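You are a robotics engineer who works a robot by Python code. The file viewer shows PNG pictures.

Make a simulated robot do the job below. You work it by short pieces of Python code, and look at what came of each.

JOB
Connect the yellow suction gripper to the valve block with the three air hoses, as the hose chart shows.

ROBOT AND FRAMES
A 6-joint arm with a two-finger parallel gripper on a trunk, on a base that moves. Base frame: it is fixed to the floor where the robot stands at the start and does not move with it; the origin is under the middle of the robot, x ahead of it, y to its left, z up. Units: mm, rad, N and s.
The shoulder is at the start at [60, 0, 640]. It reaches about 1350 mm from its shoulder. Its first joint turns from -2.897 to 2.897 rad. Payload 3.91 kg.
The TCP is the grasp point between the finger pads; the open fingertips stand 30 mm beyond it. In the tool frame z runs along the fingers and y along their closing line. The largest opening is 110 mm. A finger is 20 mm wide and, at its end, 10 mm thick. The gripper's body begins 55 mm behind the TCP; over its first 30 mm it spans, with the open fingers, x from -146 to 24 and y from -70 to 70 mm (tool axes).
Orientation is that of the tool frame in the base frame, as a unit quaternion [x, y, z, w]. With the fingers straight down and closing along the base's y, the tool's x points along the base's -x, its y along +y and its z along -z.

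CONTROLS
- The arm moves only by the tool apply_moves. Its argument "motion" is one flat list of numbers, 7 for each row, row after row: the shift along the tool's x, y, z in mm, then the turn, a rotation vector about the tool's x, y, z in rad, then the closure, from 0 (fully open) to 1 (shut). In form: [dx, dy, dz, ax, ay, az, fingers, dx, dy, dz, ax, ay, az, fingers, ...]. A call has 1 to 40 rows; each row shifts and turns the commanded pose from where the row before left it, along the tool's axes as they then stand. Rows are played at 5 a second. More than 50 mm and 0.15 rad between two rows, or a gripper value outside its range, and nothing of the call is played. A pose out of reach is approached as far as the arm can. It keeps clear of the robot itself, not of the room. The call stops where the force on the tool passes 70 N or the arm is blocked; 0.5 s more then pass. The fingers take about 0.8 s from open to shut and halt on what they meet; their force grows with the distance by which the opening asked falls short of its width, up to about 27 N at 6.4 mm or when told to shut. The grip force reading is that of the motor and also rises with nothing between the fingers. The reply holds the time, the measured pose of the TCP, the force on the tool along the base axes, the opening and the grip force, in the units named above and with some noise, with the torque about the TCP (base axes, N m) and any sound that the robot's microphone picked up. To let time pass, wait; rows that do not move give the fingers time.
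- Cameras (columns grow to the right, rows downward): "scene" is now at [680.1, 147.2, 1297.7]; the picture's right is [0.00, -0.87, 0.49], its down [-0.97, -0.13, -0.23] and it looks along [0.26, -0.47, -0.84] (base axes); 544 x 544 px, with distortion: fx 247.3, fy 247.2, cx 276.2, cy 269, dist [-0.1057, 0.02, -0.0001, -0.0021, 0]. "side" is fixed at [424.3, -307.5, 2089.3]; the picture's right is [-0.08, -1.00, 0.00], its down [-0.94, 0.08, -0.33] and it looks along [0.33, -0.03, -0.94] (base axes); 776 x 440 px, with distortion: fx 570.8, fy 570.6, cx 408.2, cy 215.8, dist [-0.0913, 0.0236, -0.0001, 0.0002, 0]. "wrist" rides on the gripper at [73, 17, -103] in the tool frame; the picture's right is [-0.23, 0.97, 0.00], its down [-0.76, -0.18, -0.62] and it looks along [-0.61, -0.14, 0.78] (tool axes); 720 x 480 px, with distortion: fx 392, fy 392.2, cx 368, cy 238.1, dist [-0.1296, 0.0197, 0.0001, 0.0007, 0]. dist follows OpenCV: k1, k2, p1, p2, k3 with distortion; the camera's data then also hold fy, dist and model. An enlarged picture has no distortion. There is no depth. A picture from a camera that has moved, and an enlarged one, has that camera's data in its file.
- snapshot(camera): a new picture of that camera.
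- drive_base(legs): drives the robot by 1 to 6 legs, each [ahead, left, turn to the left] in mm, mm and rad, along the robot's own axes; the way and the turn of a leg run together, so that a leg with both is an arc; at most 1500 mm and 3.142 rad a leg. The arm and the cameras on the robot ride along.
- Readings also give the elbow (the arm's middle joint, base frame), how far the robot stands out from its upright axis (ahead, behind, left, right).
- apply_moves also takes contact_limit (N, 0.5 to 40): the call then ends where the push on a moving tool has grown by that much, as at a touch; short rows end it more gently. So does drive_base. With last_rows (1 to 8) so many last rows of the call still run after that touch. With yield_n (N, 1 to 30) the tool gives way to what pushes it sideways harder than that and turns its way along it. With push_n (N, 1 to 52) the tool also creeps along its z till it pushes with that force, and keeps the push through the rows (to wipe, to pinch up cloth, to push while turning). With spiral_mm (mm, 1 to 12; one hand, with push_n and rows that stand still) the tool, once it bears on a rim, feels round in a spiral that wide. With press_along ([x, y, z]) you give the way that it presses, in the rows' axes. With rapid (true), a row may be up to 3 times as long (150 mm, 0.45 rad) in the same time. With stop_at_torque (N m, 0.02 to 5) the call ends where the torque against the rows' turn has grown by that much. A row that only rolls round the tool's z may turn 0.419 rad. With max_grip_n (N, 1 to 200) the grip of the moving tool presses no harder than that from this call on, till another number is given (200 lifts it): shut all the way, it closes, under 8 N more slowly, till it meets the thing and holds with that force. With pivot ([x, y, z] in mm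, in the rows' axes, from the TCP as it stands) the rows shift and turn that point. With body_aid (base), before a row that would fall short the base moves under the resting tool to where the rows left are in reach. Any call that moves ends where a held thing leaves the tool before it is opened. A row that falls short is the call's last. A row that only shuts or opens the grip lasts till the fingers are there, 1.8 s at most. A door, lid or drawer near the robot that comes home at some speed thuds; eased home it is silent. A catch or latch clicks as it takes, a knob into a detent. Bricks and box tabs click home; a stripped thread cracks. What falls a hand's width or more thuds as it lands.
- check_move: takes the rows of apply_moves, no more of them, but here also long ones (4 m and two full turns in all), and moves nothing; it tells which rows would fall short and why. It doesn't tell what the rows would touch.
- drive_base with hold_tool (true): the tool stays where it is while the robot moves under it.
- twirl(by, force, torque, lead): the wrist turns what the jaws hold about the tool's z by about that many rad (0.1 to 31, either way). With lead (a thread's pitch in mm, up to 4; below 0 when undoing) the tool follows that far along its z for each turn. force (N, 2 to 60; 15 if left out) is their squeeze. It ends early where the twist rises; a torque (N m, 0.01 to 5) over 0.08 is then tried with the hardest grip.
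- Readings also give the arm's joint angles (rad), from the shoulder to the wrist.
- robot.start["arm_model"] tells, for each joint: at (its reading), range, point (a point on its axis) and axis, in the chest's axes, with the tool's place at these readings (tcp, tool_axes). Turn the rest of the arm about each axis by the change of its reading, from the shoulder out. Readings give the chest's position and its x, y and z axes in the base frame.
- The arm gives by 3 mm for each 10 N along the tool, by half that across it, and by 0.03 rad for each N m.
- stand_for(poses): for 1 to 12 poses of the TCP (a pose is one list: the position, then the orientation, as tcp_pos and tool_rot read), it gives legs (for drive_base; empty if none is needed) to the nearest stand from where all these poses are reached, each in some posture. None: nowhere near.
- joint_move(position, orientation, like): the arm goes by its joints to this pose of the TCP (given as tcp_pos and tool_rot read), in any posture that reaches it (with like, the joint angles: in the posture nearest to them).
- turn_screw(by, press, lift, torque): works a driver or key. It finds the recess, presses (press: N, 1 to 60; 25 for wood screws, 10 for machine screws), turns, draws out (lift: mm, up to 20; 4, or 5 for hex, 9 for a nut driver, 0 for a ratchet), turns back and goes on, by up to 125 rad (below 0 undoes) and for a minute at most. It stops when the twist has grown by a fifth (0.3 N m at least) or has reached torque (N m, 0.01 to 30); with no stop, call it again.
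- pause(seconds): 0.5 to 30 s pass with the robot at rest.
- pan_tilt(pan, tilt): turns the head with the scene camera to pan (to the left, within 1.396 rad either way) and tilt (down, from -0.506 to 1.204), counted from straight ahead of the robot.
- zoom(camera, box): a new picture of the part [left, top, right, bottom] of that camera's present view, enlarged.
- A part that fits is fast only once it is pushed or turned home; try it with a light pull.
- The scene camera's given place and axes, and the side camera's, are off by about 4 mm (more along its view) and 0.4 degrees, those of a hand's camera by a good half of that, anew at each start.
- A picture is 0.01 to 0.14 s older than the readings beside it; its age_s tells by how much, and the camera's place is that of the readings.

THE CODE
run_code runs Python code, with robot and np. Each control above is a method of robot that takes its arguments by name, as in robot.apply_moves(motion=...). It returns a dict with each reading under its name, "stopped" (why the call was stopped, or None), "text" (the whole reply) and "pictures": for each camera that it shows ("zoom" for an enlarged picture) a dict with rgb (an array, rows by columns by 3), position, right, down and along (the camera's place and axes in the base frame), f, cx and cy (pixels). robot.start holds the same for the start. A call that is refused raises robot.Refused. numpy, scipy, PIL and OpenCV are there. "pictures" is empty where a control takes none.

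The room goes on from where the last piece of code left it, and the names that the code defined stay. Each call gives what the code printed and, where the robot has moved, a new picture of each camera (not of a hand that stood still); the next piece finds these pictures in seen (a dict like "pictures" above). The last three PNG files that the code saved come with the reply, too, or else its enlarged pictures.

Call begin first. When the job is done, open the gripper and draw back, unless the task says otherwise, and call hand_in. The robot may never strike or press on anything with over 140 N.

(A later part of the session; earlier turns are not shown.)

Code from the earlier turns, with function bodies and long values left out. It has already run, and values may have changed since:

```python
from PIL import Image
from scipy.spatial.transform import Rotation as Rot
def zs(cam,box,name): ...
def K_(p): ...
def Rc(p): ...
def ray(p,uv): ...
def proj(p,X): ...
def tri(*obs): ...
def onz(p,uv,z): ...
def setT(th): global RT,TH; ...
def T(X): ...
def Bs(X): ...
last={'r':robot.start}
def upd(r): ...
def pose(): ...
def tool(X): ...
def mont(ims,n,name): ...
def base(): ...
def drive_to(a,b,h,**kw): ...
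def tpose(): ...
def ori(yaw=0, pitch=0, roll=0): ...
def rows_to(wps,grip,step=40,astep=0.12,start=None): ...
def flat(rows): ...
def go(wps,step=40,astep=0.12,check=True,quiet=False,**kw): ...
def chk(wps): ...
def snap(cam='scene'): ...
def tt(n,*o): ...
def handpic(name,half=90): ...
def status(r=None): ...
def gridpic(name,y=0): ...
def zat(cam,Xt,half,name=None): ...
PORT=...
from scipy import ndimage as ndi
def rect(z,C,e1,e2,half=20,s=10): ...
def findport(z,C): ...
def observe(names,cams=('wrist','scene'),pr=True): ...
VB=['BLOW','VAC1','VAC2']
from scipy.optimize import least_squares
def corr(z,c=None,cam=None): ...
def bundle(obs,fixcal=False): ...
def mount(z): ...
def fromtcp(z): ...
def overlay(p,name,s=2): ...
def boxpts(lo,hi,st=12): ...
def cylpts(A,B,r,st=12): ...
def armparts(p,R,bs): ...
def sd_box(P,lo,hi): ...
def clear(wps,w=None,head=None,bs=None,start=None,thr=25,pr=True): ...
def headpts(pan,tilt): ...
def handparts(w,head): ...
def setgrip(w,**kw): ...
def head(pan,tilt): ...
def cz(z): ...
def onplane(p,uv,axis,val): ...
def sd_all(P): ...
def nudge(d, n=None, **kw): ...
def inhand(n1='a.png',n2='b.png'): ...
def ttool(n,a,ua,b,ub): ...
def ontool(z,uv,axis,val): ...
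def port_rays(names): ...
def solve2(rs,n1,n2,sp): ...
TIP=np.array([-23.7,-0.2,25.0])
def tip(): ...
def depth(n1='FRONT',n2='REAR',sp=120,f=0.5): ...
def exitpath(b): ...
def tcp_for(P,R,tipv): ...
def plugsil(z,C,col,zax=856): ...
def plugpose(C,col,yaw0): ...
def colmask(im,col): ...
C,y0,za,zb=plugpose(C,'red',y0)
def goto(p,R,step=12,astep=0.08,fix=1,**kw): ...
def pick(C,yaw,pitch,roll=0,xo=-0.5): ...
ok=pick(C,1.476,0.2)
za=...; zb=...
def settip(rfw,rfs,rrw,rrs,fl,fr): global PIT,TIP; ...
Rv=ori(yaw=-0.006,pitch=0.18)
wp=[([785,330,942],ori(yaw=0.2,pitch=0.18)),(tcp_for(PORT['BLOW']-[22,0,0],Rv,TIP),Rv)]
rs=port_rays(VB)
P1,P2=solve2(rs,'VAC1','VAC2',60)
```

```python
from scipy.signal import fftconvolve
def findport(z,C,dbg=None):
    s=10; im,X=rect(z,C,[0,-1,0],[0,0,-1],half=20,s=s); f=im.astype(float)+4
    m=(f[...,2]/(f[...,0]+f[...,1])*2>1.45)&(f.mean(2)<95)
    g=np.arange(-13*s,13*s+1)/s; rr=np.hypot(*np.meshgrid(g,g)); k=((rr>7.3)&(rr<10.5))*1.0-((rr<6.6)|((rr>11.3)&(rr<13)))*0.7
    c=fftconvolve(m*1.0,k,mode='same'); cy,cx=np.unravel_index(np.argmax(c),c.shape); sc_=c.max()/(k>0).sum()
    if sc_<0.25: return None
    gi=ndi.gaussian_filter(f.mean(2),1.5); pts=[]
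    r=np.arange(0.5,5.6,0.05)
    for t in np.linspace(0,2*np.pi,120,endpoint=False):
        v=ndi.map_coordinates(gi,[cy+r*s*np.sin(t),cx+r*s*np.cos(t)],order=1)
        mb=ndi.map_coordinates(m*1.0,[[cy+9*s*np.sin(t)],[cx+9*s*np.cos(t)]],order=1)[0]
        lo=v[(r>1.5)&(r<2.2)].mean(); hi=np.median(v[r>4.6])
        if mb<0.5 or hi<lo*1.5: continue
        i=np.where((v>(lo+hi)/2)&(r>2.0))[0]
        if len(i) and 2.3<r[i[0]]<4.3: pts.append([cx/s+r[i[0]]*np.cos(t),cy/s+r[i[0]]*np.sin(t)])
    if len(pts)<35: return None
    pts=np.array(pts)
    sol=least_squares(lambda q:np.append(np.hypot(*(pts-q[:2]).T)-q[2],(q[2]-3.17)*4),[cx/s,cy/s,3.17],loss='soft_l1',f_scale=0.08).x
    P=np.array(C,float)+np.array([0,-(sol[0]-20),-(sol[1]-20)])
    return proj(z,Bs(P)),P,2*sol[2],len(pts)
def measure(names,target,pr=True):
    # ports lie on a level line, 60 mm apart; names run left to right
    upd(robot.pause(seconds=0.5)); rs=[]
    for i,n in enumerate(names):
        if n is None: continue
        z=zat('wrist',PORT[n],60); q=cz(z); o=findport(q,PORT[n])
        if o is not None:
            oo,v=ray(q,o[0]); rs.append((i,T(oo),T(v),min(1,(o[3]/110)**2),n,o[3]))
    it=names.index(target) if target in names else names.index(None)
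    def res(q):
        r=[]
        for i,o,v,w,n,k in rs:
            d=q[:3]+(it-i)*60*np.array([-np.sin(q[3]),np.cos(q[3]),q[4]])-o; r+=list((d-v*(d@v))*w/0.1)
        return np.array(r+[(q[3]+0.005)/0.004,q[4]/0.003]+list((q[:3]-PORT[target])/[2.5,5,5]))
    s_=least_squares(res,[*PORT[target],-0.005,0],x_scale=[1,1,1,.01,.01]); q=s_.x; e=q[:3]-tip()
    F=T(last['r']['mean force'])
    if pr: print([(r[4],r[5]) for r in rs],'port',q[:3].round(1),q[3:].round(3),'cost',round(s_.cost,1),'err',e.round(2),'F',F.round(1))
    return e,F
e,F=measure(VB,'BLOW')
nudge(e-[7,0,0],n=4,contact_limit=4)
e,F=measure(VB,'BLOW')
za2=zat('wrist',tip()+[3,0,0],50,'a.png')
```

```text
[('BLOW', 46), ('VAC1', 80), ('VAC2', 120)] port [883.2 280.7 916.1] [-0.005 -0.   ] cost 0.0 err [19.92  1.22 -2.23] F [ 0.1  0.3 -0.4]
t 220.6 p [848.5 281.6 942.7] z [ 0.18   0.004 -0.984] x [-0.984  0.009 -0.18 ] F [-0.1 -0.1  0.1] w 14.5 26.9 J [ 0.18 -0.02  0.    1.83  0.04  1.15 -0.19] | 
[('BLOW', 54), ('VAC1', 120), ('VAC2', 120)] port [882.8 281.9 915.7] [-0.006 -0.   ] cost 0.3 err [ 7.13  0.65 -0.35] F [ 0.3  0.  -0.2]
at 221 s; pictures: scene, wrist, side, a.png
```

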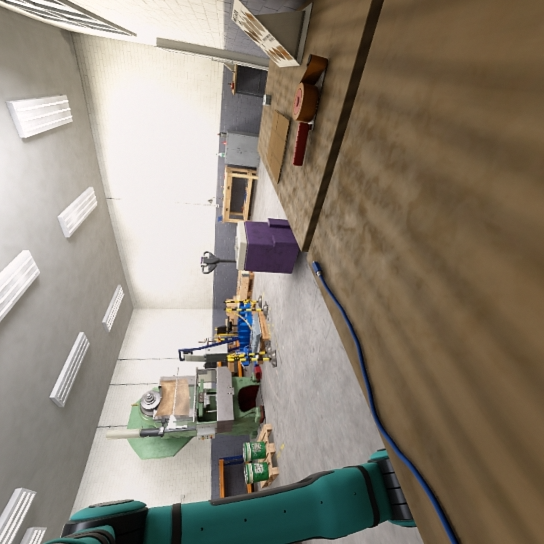

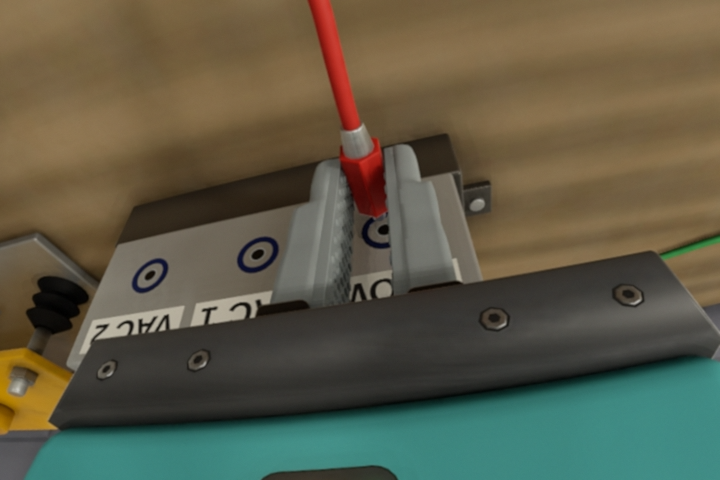

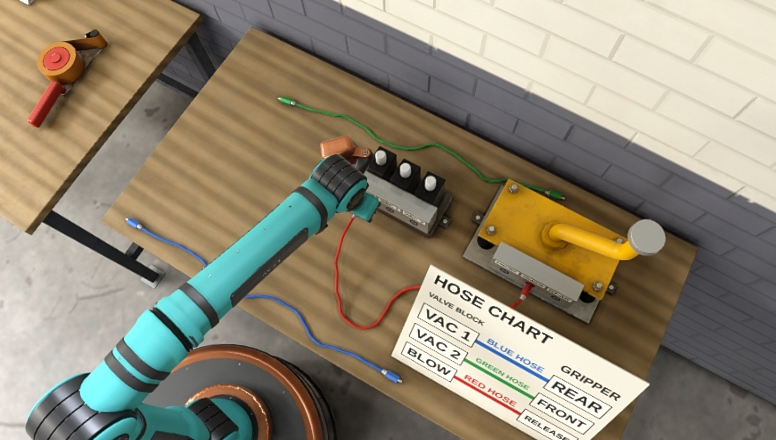

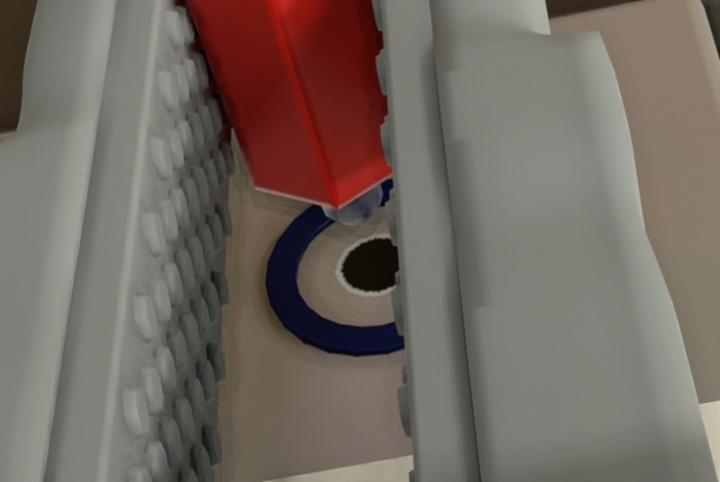

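```python
def align(names,target,gap=2.5,tol=0.45):
    for i in range(5):
        e,F=measure(names,target)
        if np.hypot(e[1],e[2])<tol and e[0]<gap+1.2: return True,e
        r=nudge([max(0,e[0]-gap),e[1],e[2]],n=3,contact_limit=4)
        if r['stopped']: return False,e
    return np.hypot(e[1],e[2])<0.8,e
def push_home(names,target):
    snapd=False
    r=nudge([8,0,0],n=10,contact_limit=5); e,F=measure(names,target)
    if e[0]>-2.2: print('not entered'); return False
    for i in range(12):
        r=nudge([2,0,0],n=3,contact_limit=15); snapd|='snap' in r['text']
        e,F=measure(names,target); snapd|='snap' in last['r']['text']
        if -F[0]>24 or (snapd and -F[0]>17): break
    print('snap',snapd,'depth',-e[0]); return snapd
def pulltest(names,target):
    e0,F=measure(names,target)
    nudge([F[0]/3.3,0,0],n=4); 
    for i in range(5):
        e,F=measure(names,target)
        if F[0]>4.5: break
        nudge([-1.2,0,0],n=2)
    print('pull',F[0].round(1),'moved',(e[0]-e0[0]).round(2)); nudge([F[0]/3.3,0,0],n=2); return abs(e[0]-e0[0])<0.5
ok,e=align(VB,'BLOW')
if ok:
    ok=push_home(VB,'BLOW')
za2=zat('wrist',tip()-[8,0,0],60,'a.png')
```

```text
[('BLOW', 54), ('VAC1', 120), ('VAC2', 120)] port [882.8 281.9 915.7] [-0.006 -0.   ] cost 0.3 err [ 7.12  0.65 -0.29] F [ 0.4  0.4 -0.2]
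t 222.5 p [852.  282.  940.4] z [ 0.18   0.004 -0.984] x [-0.984  0.009 -0.18 ] F [-0.2  0.8  0. ] w 14.5 27.1 J [ 0.18 -0.01  0.    1.83  0.04  1.15 -0.19] | 
[('BLOW', 53), ('VAC1', 120), ('VAC2', 120)] port [882.6 281.4 914.3] [-0.006 -0.   ] cost 0.4 err [ 3.38 -0.17  0.36] F [-0.1  0.2 -0.2]
t 225.9 p [860.1 281.5 940.9] z [ 0.177  0.001 -0.984] x [-0.984  0.011 -0.177] F [-1.3 -0.8  0.5] w 14.5 26.5 J [ 0.18  0.    0.    1.81  0.04  1.15 -0.19] | stopped in row 10: the force on the tool changed by as much as was asked; the commanded pose now lies on the row's line, as far along as the tool got
[('VAC1', 120), ('VAC2', 120)] port [883.4 281.5 914.9] [-0.004 -0.   ] cost 0.1 err [-3.88  0.46  0.55] F [-1.3 -1.4 -0.7]
t 227.2 p [860.3 281.4 941.1] z [ 0.172  0.003 -0.985] x [-0.985  0.01  -0.171] F [-6.3 -0.7 -2.6] w 14.5 26.3 J [ 0.18  0.    0.    1.81  0.04  1.16 -0.19] | 
[('VAC1', 120), ('VAC2', 120)] port [883.4 281.5 914.9] [-0.006  0.   ] cost 0.1 err [-4.14  0.51  0.57] F [-6.2 -1.2 -2.4]
t 228.6 p [860.8 280.9 941.2] z [ 0.168  0.002 -0.986] x [-0.986  0.01  -0.168] F [-9.6 -1.  -3.5] w 14.5 26.7 J [ 0.18  0.01  0.    1.8   0.04  1.16 -0.18] | 
[('VAC1', 120), ('VAC2', 120)] port [882.  281.1 915. ] [-0.006  0.   ] cost 0.3 err [-5.77  0.56  0.67] F [-9.3 -0.8 -3.1]
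t 230.3 p [864.2 281.  941.2] z [ 0.168  0.002 -0.986] x [-0.986  0.01  -0.168] F [-9.6 -0.4 -5.1] w 14.5 27.6 J [ 0.18  0.01  0.    1.8   0.04  1.16 -0.18] | 
[('VAC1', 120), ('VAC2', 120)] port [882.8 281.3 914.7] [-0.005 -0.   ] cost 0.2 err [-8.46  0.47  0.42] F [-7.5 -1.1 -3.5]
t 231.6 p [864.6 282.  942.6] z [ 0.167  0.004 -0.986] x [-0.986  0.01  -0.167] F [-9.9 -1.1 -3.5] w 14.5 26.8 J [ 0.18  0.02  0.    1.8   0.04  1.16 -0.18] | heard: snap
[('VAC1', 120), ('VAC2', 120)] port [882.2 282.2 916.2] [-0.006  0.   ] cost 0.4 err [-9.81  0.51  0.46] F [-10.   -1.1  -3.8]
t 233.0 p [865.2 281.8 939.8] z [ 0.166  0.002 -0.986] x [-0.986  0.01  -0.166] F [-17.6  -0.2  -3.3] w 14.5 26.7 J [ 0.18  0.02  0.    1.79  0.04  1.16 -0.18] | 
[('VAC1', 120), ('VAC2', 120)] port [881.3 282.  913.5] [-0.006  0.   ] cost 0.8 err [-10.79   0.64   0.79] F [-18.6  -0.4  -3.8]
snap True depth 10.79418998460119
at 234 s; pictures: scene, wrist, side, a.png
```

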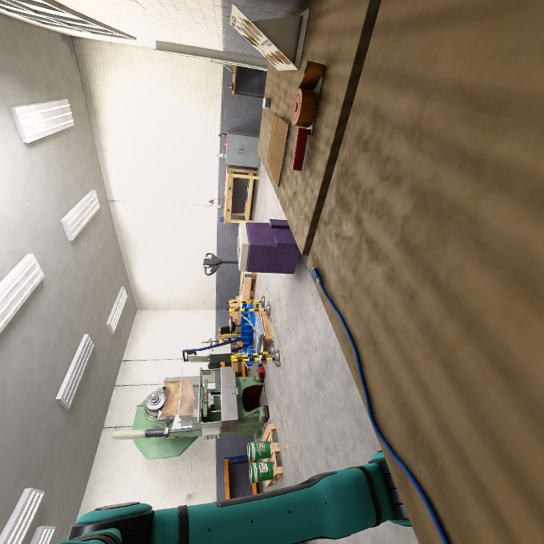

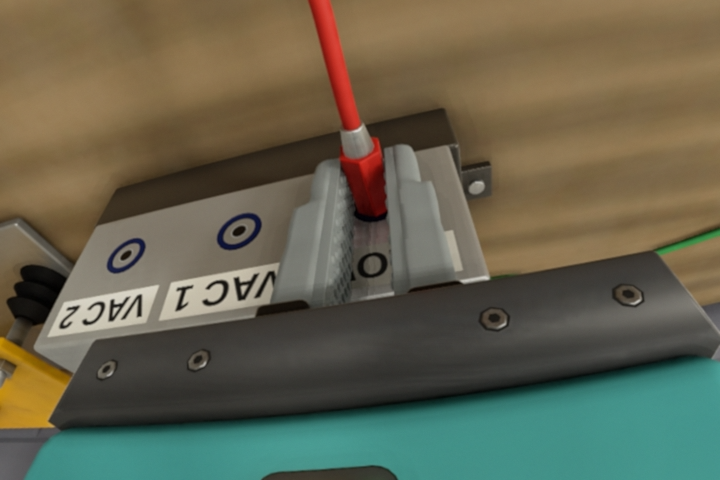

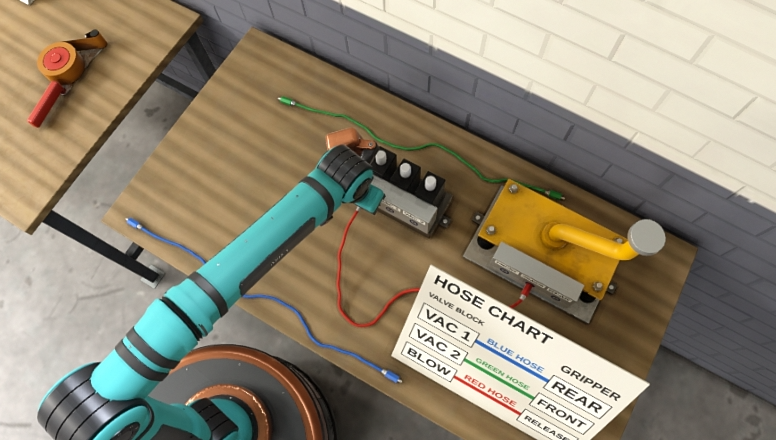

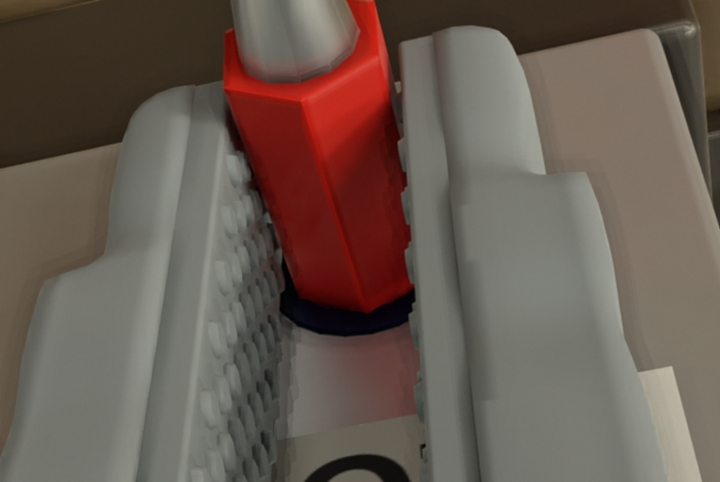

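```python
ok=pulltest(VB,'BLOW'); print(ok)
if ok:
    setgrip(26); nudge([-4,0,0]); nudge([-12,0,40],n=4,contact_limit=5)
    za2=zat('wrist',PORT['BLOW']-[14,0,0],70,'a.png')
    wp=[([780,290,1050],ori(pitch=0.15)),([640,250,1150],ori(yaw=-0.6))]
    clear(wp); go(wp); head(0,0.3)
```

```text
[('VAC1', 120), ('VAC2', 120)] port [881.3 282.  913.5] [-0.006  0.   ] cost 0.8 err [-10.81   0.64   0.8 ] F [-18.8  -0.5  -3.6]
t 234.9 p [864.9 281.7 939.5] z [ 0.174  0.002 -0.985] x [-0.985  0.008 -0.174] F [-0.3 -1.4 -3.6] w 14.5 27.4 J [ 0.18  0.01  0.    1.8   0.04  1.15 -0.18] | 
[('VAC1', 120), ('VAC2', 120)] port [881.3 282.  913.5] [-0.006  0.   ] cost 0.8 err [-10.79   0.62   0.63] F [ 3.7 -2.  -3.5]
t 235.9 p [865.1 281.8 940.6] z [ 0.185  0.001 -0.983] x [-0.983  0.009 -0.185] F [ 9.9 -2.2 -2.1] w 14.5 26.8 J [ 0.18  0.01  0.    1.81  0.04  1.14 -0.19] | 
[('VAC1', 120), ('VAC2', 120)] port [882.1 282.  914.5] [-0.005 -0.   ] cost 0.4 err [-10.15   0.45   0.32] F [ 9.6 -1.6 -3. ]
pull 9.6 moved 0.65
t 237.1 p [865.  281.9 940.7] z [ 0.184  0.003 -0.983] x [-0.983  0.009 -0.184] F [ 2.2 -0.7 -3.1] w 14.5 27.1 J [ 0.18  0.01  0.    1.8   0.04  1.14 -0.19] | 
False
at 237 s; pictures: scene, wrist, side, 500_zoom.png, 502_zoom.png, 504_zoom.png
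```

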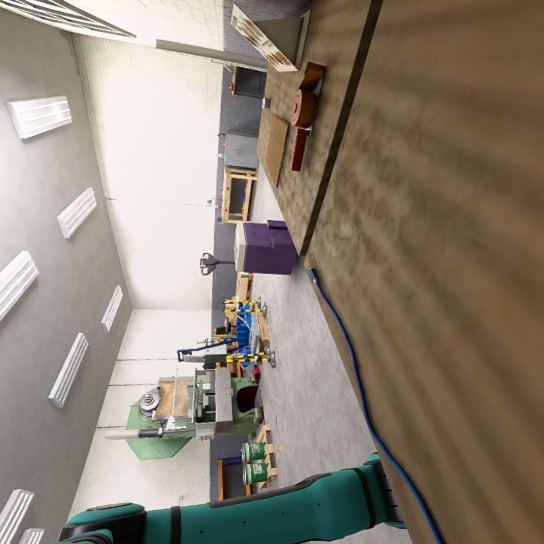

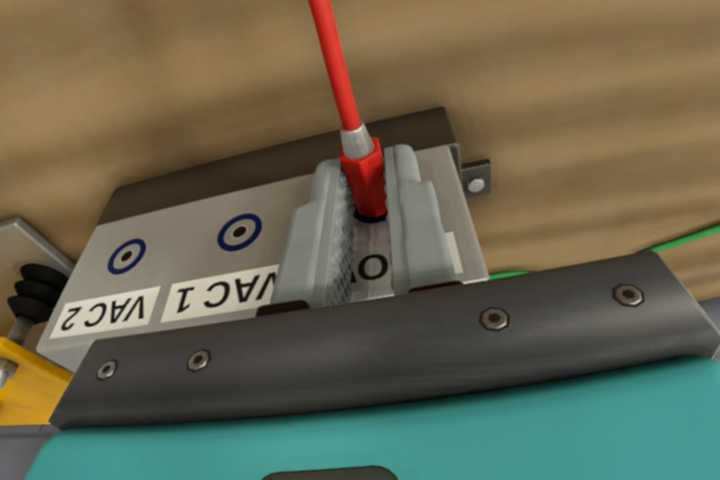

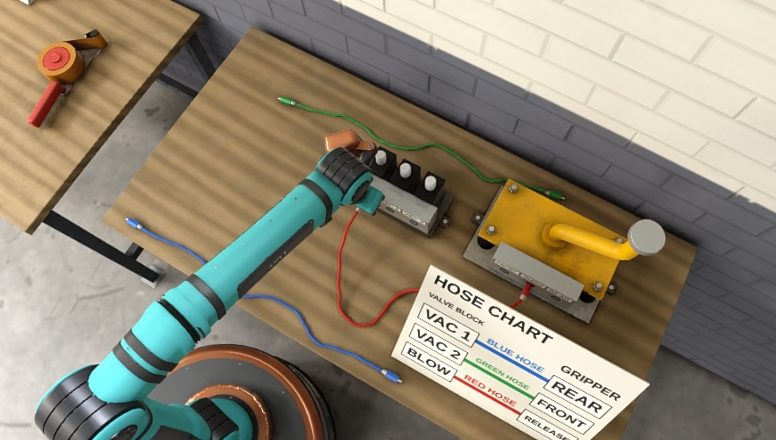

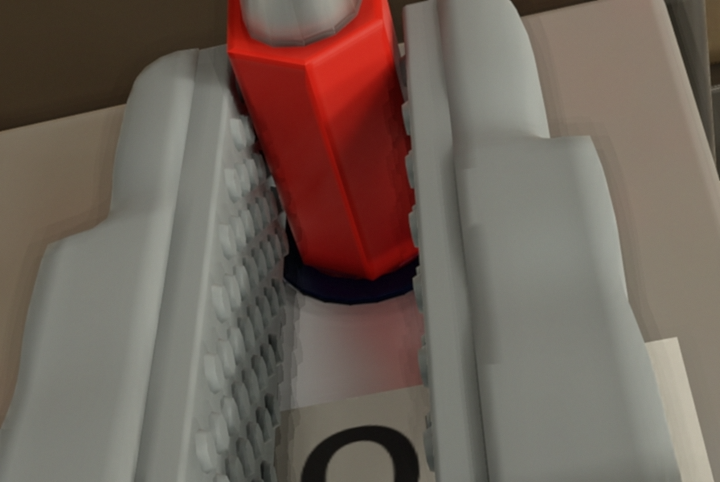

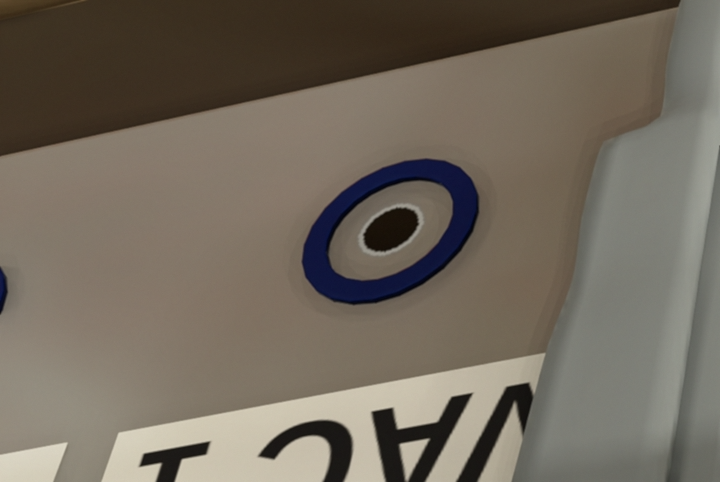

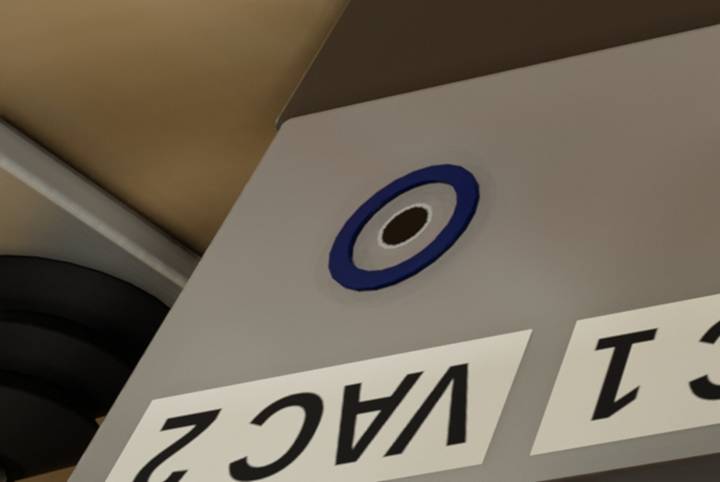

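```python
nudge([4,0,-0.5],n=4,contact_limit=15); e,F=measure(VB,'BLOW')
nudge([F[0]/3.8,0,0],n=2)
setgrip(26); nudge([-4,0,0]); nudge([-12,0,40],n=4,contact_limit=5)
upd(robot.pause(seconds=0.5)); za2=zat('wrist',PORT['BLOW']-[14,0,0],70,'a.png')
wp=[([780,290,1050],ori(pitch=0.15)),([640,250,1150],ori(yaw=-0.6))]
clear(wp); go(wp); head(0,0.3)
```

```text
t 238.1 p [865.7 281.9 941. ] z [ 0.167  0.004 -0.986] x [-0.986  0.008 -0.167] F [-12.7  -2.3  -1.4] w 14.5 27.1 J [ 0.18  0.02  0.    1.79  0.04  1.16 -0.18] | 
[('VAC1', 120), ('VAC2', 120)] port [881.9 282.  914.7] [-0.006 -0.   ] cost 0.4 err [-10.63   0.55   0.6 ] F [-14.5  -2.4  -1. ]
t 239.2 p [865.5 281.9 940.9] z [ 0.173 -0.    -0.985] x [-0.985  0.01  -0.173] F [-5.7 -2.8 -3.1] w 14.5 26.8 J [ 0.18  0.02  0.    1.8   0.04  1.16 -0.18] | 
t 241.4 p [862.4 282.5 941. ] z [ 0.182  0.003 -0.983] x [-0.983  0.009 -0.182] F [0.7 0.  1. ] w 25.6 0.1 J [ 0.18  0.    0.    1.81  0.04  1.15 -0.18] | 
t 243.5 p [851.2 282.5 981.8] z [ 0.182  0.003 -0.983] x [-0.983  0.009 -0.182] F [0.6 0.3 0.2] w 25.6 0.0 J [ 0.18 -0.02  0.    1.77  0.04  1.22 -0.19] | 
clearance: [('fing', 'vb', 16.4, [851, 283, 981])]
t 246.3 p [ 638.7  248.9 1150.9] z [-0.    -0.002 -1.   ] x [-0.824  0.567 -0.001] F [-1.8 -0.7 -0.5] w 25.6 0.2 J [ 0.34 -0.26  0.    1.68 -0.    1.73  0.26] |
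at 249 s; pictures: scene, wrist, side, a.png
```

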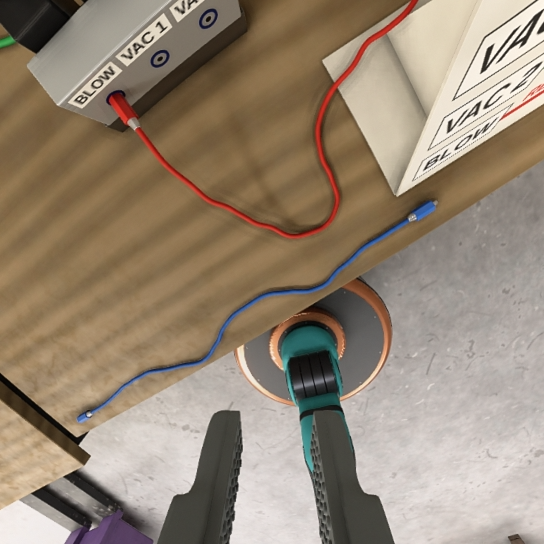

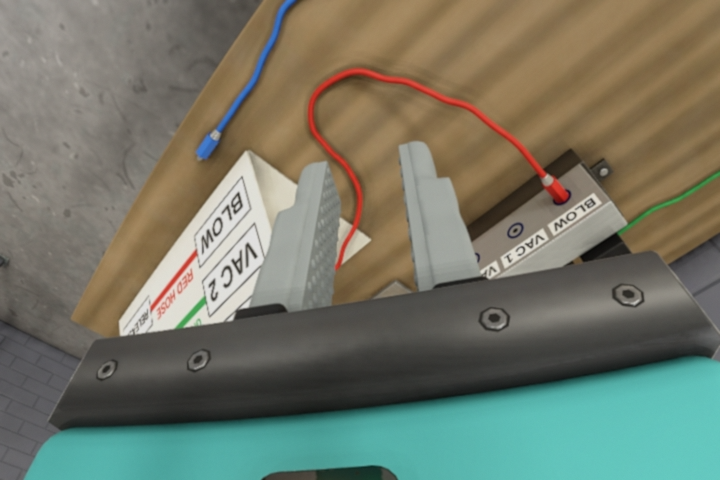

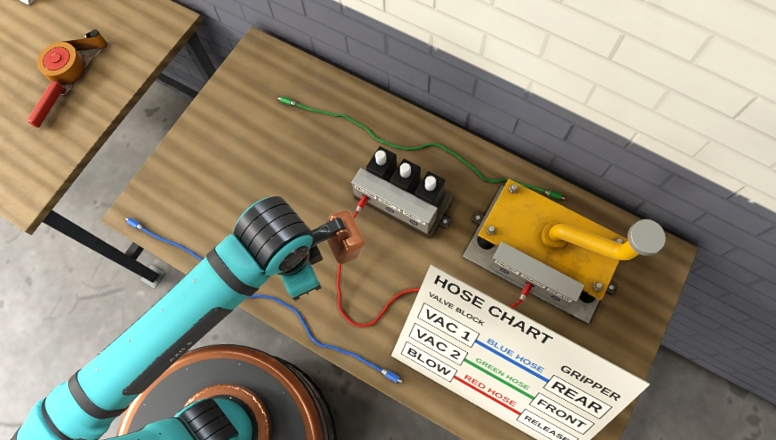

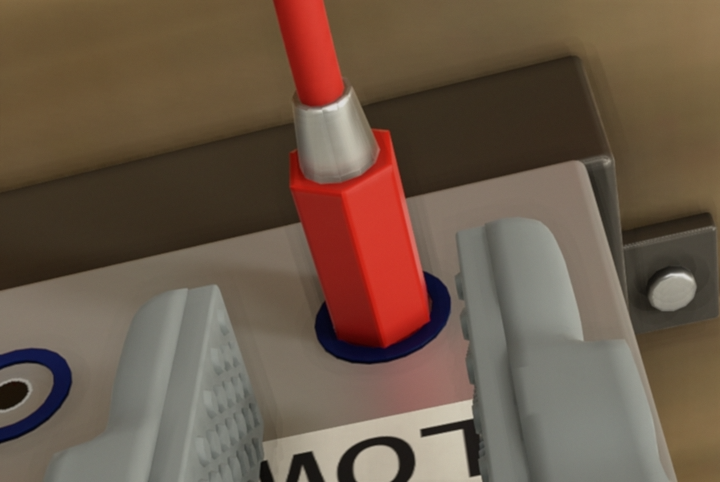

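```python
s=seen['scene']; C=T(onz(s,(424,210),856)); d=T(onz(s,(438,203),856))-T(onz(s,(411,217),856)); y0=np.arctan2(d[1],d[0]); print(C,y0)
setgrip(34); head(0,0.4)
R=ori(yaw=y0); wp=[([C[0],C[1]+20,1100],R),(tcp_for(C,R,[0,0,100]),R)]
b=clear(wp); chk(wp)
clear([(tcp_for(C,R,[0,0,25]),R)],start=wp[-1])
if min([v[0] for v in b.values()]+[99])>10:
    go(wp); C,y0,za,zb=plugpose(C,'blue',y0)
```

```text
[577.736  44.301 856.   ] -1.6749583899152776
clearance: []
every row is in reach
clearance: [('fing', 'table', 1.0, [578, 44, 881]), ('fing', 'chart', 6.8, [578, 44, 881]), ('body', 'chart', 10.3, [578, 44, 881])]
t 254.2 p [577.5  43.8 957.2] z [ 0.002 -0.001 -1.   ] x [ 0.1    0.995 -0.001] F [ 0.2 -0.2  0. ] w 33.6 0.0 J [ 0.79 -0.19  0.    1.96  0.    1.36  0.87] | 
plug [579.8  43.6 858.9] [0.2 0.2] single [579.7  42.5 856. ] [579.8  45.1 856. ] yaw [-1.584 -1.573] size [14.8 29.7] [14.3 31.3]
at 255 s; pictures: scene, wrist, side, a.png, b.png
```

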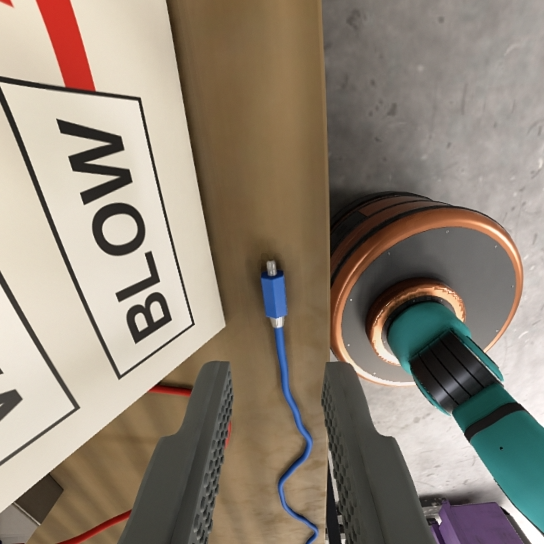

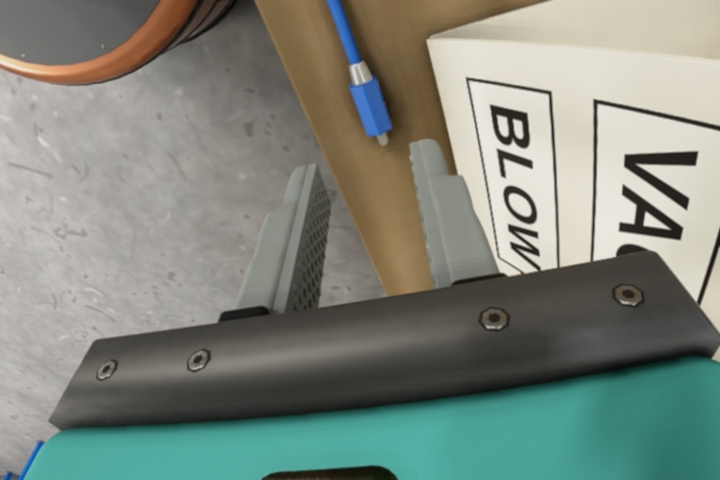

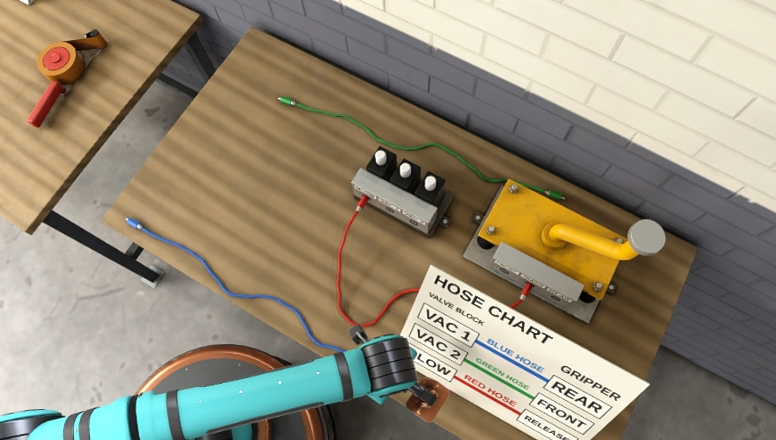

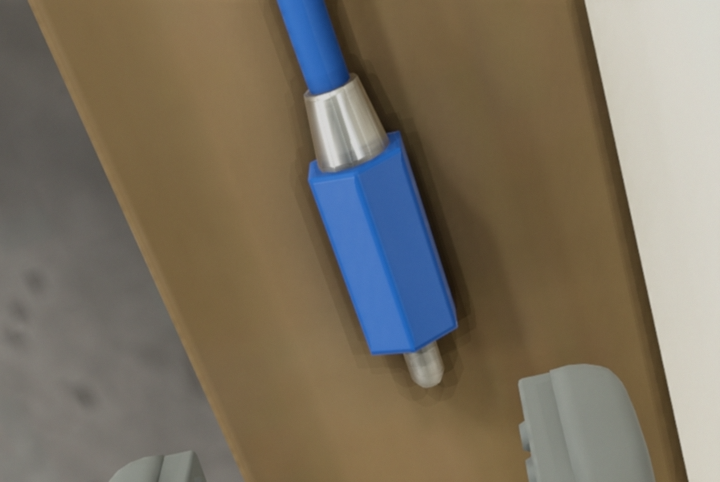

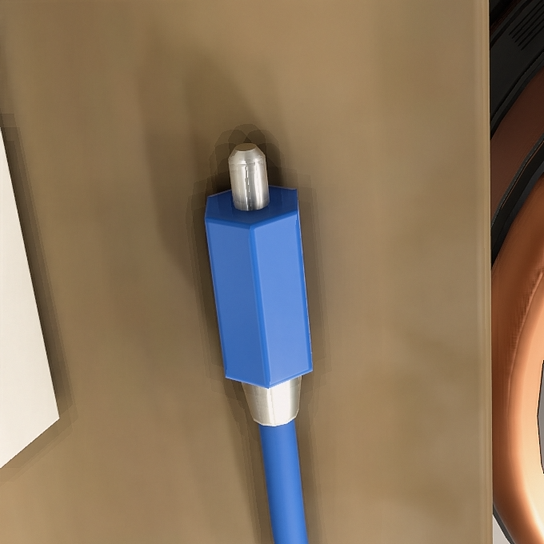

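```python
print('chart corner',tt('c',(seen['scene'],(226,327)),(seen['wrist'],(427,39))))
setgrip(27)
ok=pick(C-[1,0,0],-1.58,0.0,xo=-0.5)
if ok:
    nudge([0,0,50],n=4); upd(robot.pause(seconds=0.5)); za,zb=inhand()
```

```text
c [616.5  68.2 856.3] [1.5 1.5]
chart corner [616.522  68.17  856.26 ]
clearance: [('fing', 'table', 1.0, [579, 44, 881]), ('fing', 'chart', 9.9, [579, 44, 881]), ('body', 'chart', 11.0, [579, 44, 881])]
t 256.4 p [578.5  44.1 905.4] z [-0.003  0.004 -1.   ] x [0.015 1.    0.004] F [ 0.3 -0.9  0.5] w 26.7 0.1 J [ 0.79 -0.17  0.    2.04  0.    1.27  0.79] | 
t 258.7 p [579.1  42.9 886. ] z [-0.005 -0.002 -1.   ] x [ 0.006  1.    -0.002] F [ 0.4 -0.4  1.2] w 26.7 0.1 J [ 0.79 -0.16  0.    2.07 -0.    1.23  0.79] | 
t 260.9 p [579.8  45.6 880.3] z [-0.005 -0.002 -1.   ] x [ 0.006  1.    -0.002] F [ 0.5 -1.1  1.5] w 26.8 0.4 J [ 0.79 -0.16  0.    2.08 -0.    1.22  0.79] | stopped in row 9: the force on the tool changed by as much as was asked; the commanded pose now lies on the row's line, as far along as the tool got
touch [ 1.   1.5 -0.7]
t 261.7 p [580.2  44.7 881.2] z [-0.005 -0.002 -1.   ] x [ 0.006  1.    -0.002] F [ 0.   0.1 -0.8] w 26.7 0.2 J [ 0.79 -0.16  0.    2.08 -0.    1.22  0.79] | 
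t 262.8 p [579.9  45.1 881. ] z [-0.007 -0.001 -1.   ] x [ 0.008  1.    -0.001] F [-0.6 -0.2  0.3] w 14.9 27.5 J [ 0.79 -0.16  0.    2.08 -0.    1.22  0.79] | mean force: [-0.23, 0.04, 0.49]
t 264.1 p [578.7  44.4 930.9] z [-0.007 -0.001 -1.   ] x [ 0.008  1.    -0.001] F [-0.1 -0.1 -0.7] w 14.9 26.6 J [ 0.79 -0.18  0.    2.   -0.    1.32  0.79] |
at 265 s; pictures: scene, wrist, side, a.png, b.png
```

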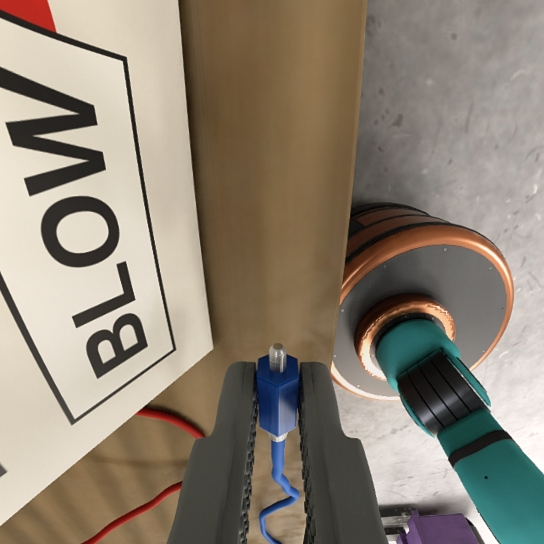

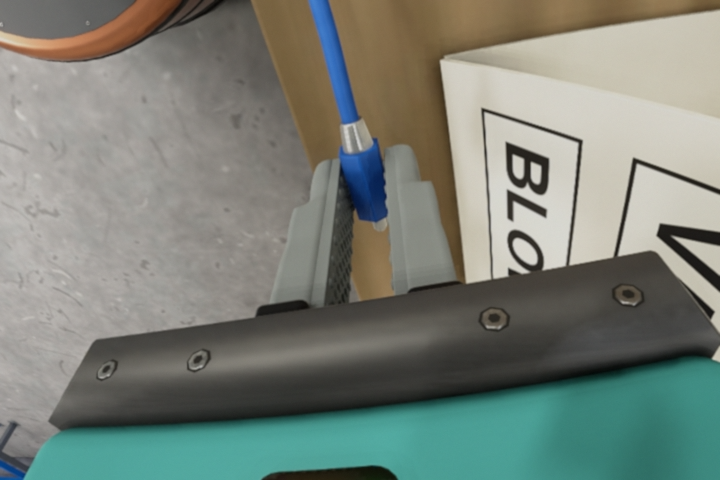

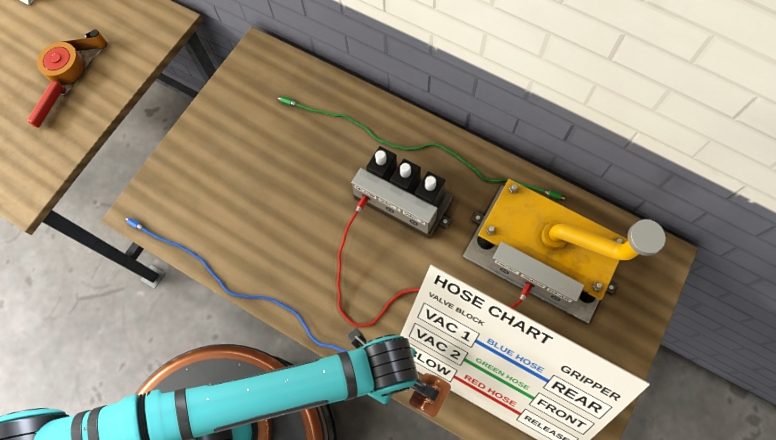

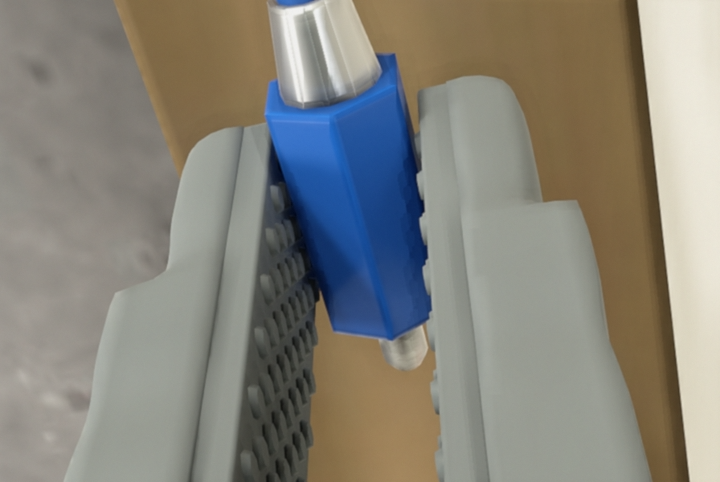

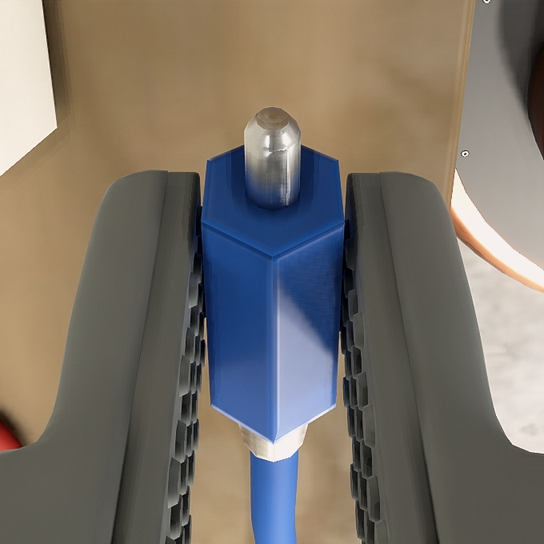

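```python
settip((391,340),(273,258),(331,119),(274,441),(198,173),(348,173))
```

```text
fix [-0.    -0.001  0.   ]
[-12.2  -0.   16.4] [0.1 0.1]
[15.  -0.1 18.1] [0.2 0.2]
len 27.3 dir [-0.998  0.004 -0.063]
TIP [-22.3  -0.   24. ] pitch -0.063
at 265 s; pictures: none, as the robot has not moved
```

```python
nudge([0,0,-44],n=5); r=nudge([0,0,-8],n=9,contact_limit=3); nudge([0,0,0.8])
setgrip(25); nudge([0,3.2,0],n=2); upd(robot.pause(seconds=0.5)); zq=zat('wrist',tpose()[0]+[0,0,-23],70,'c.png')
setgrip(20); setgrip(0)
nudge([0,0,50],n=4); upd(robot.pause(seconds=0.5)); za,zb=inhand()
```

```text
t 266.0 p [579.8  43.5 887.6] z [-0.007 -0.001 -1.   ] x [ 0.008  1.    -0.001] F [-0.6  0.1 -0.5] w 14.9 27.0 J [ 0.79 -0.16  0.    2.07 -0.    1.23  0.79] | 
t 268.5 p [579.3  43.1 882.4] z [-0.007 -0.001 -1.   ] x [ 0.008  1.    -0.001] F [-0.1 -1.1  0.1] w 14.9 27.3 J [ 0.79 -0.16  0.    2.08 -0.    1.22  0.79] | stopped in row 9: the force on the tool changed by as much as was asked; the commanded pose now lies on the row's line, as far along as the tool got
t 269.1 p [579.3  44.2 881.6] z [-0.007 -0.001 -1.   ] x [ 0.008  1.    -0.001] F [-1.6 -0.3  0.5] w 14.9 26.8 J [ 0.79 -0.16  0.    2.08 -0.    1.22  0.79] | 
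t 270.4 p [580.1  46.3 882.1] z [-0.001  0.003 -1.   ] x [0.008 1.    0.003] F [ 0.3  0.2 -0.1] w 24.6 0.0 J [ 0.79 -0.16  0.    2.08  0.    1.22  0.79] | 
t 273.2 p [579.1  48.4 932.5] z [-0.001  0.003 -1.   ] x [0.008 1.    0.003] F [-0.1  0.4  0.4] w 14.7 26.8 J [ 0.79 -0.18  0.    2.    0.    1.32  0.79] |
at 274 s; pictures: scene, wrist, side, c.png, a.png, b.png
```

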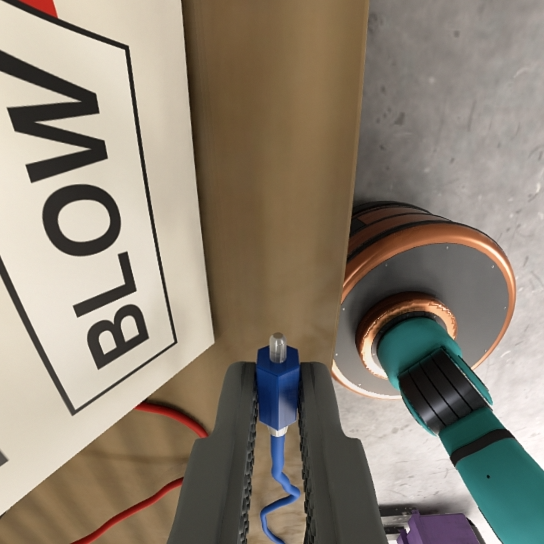

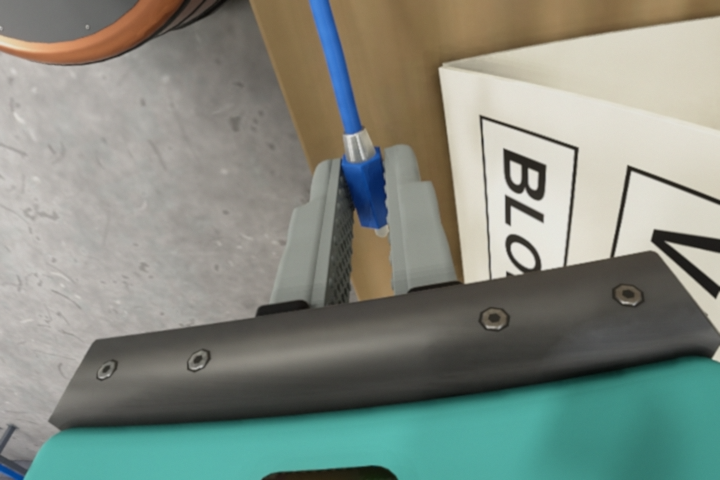

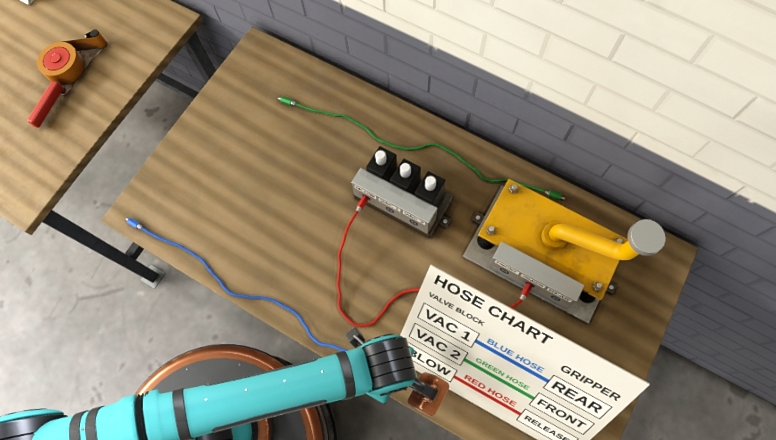

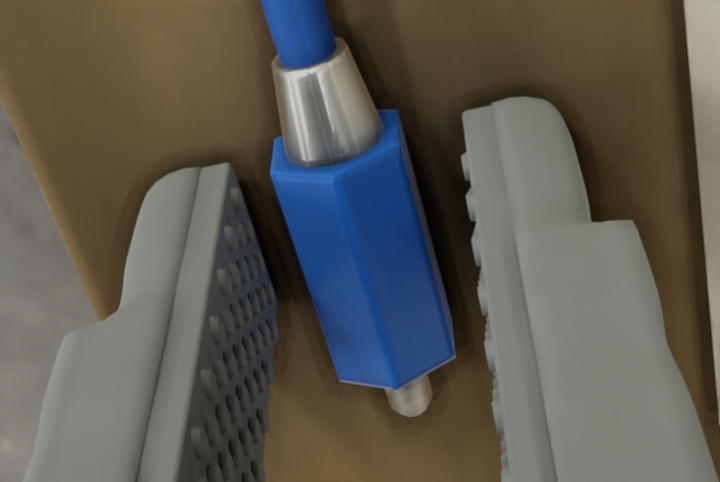

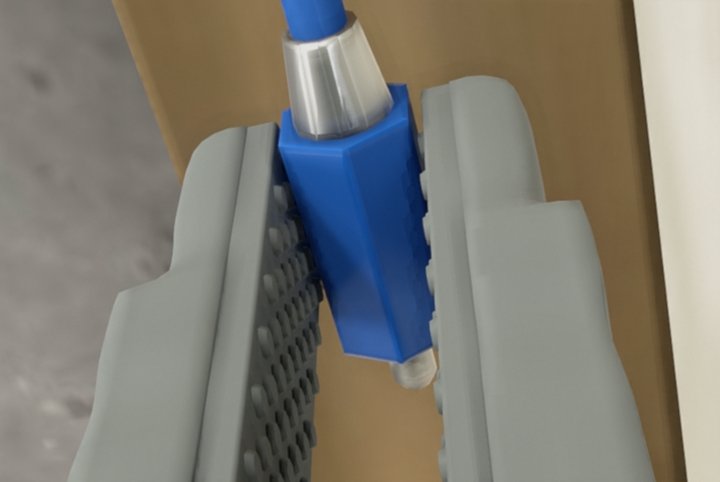

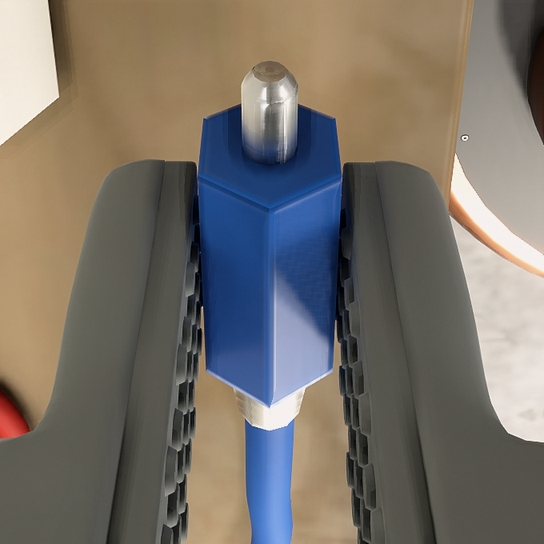

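```python
settip((402,362),(271,212),(343,150),(269,404),(196,163),(343,163))
wp=[([590,60,1080],ori(yaw=-1.5)),([640,190,1150],ori(yaw=-1.1)),([780,200,1150],ori(yaw=-0.8)),([850,120,1130],ori(yaw=-0.8))]
b=clear(wp); chk(wp)
if min([v[0] for v in b.values()]+[99])>10:
    go(wp[:2],step=15); Image.fromarray(snap('side')['rgb']).save('a.png'); go(wp[2:],step=15)
```

```text
fix [-0.    -0.002  0.   ]
[-15.9  -0.1  17. ] [0.2 0.2]
[11.3 -0.1 18.3] [0.1 0.1]
len 27.2 dir [-0.999  0.001 -0.05 ]
TIP [-25.9  -0.1  24.6] pitch -0.05
clearance: []
every row is in reach
t 278.5 p [ 642.2  189.6 1150. ] z [-0.001 -0.004 -1.   ] x [-0.451  0.893 -0.003] F [ 0.2 -0.2 -0.1] w 14.7 27.3 J [ 0.46 -0.23  0.    1.65 -0.    1.72  0.64] | 
t 283.4 p [ 849.6  120.2 1131.6] z [-0.002  0.002 -1.   ] x [-0.698  0.716  0.003] F [ 0.2 -0.5 -0.3] w 14.7 27.2 J [0.41 0.13 0.   1.31 0.   1.7  0.38] |
at 283 s; pictures: scene, wrist, side, a.png
```

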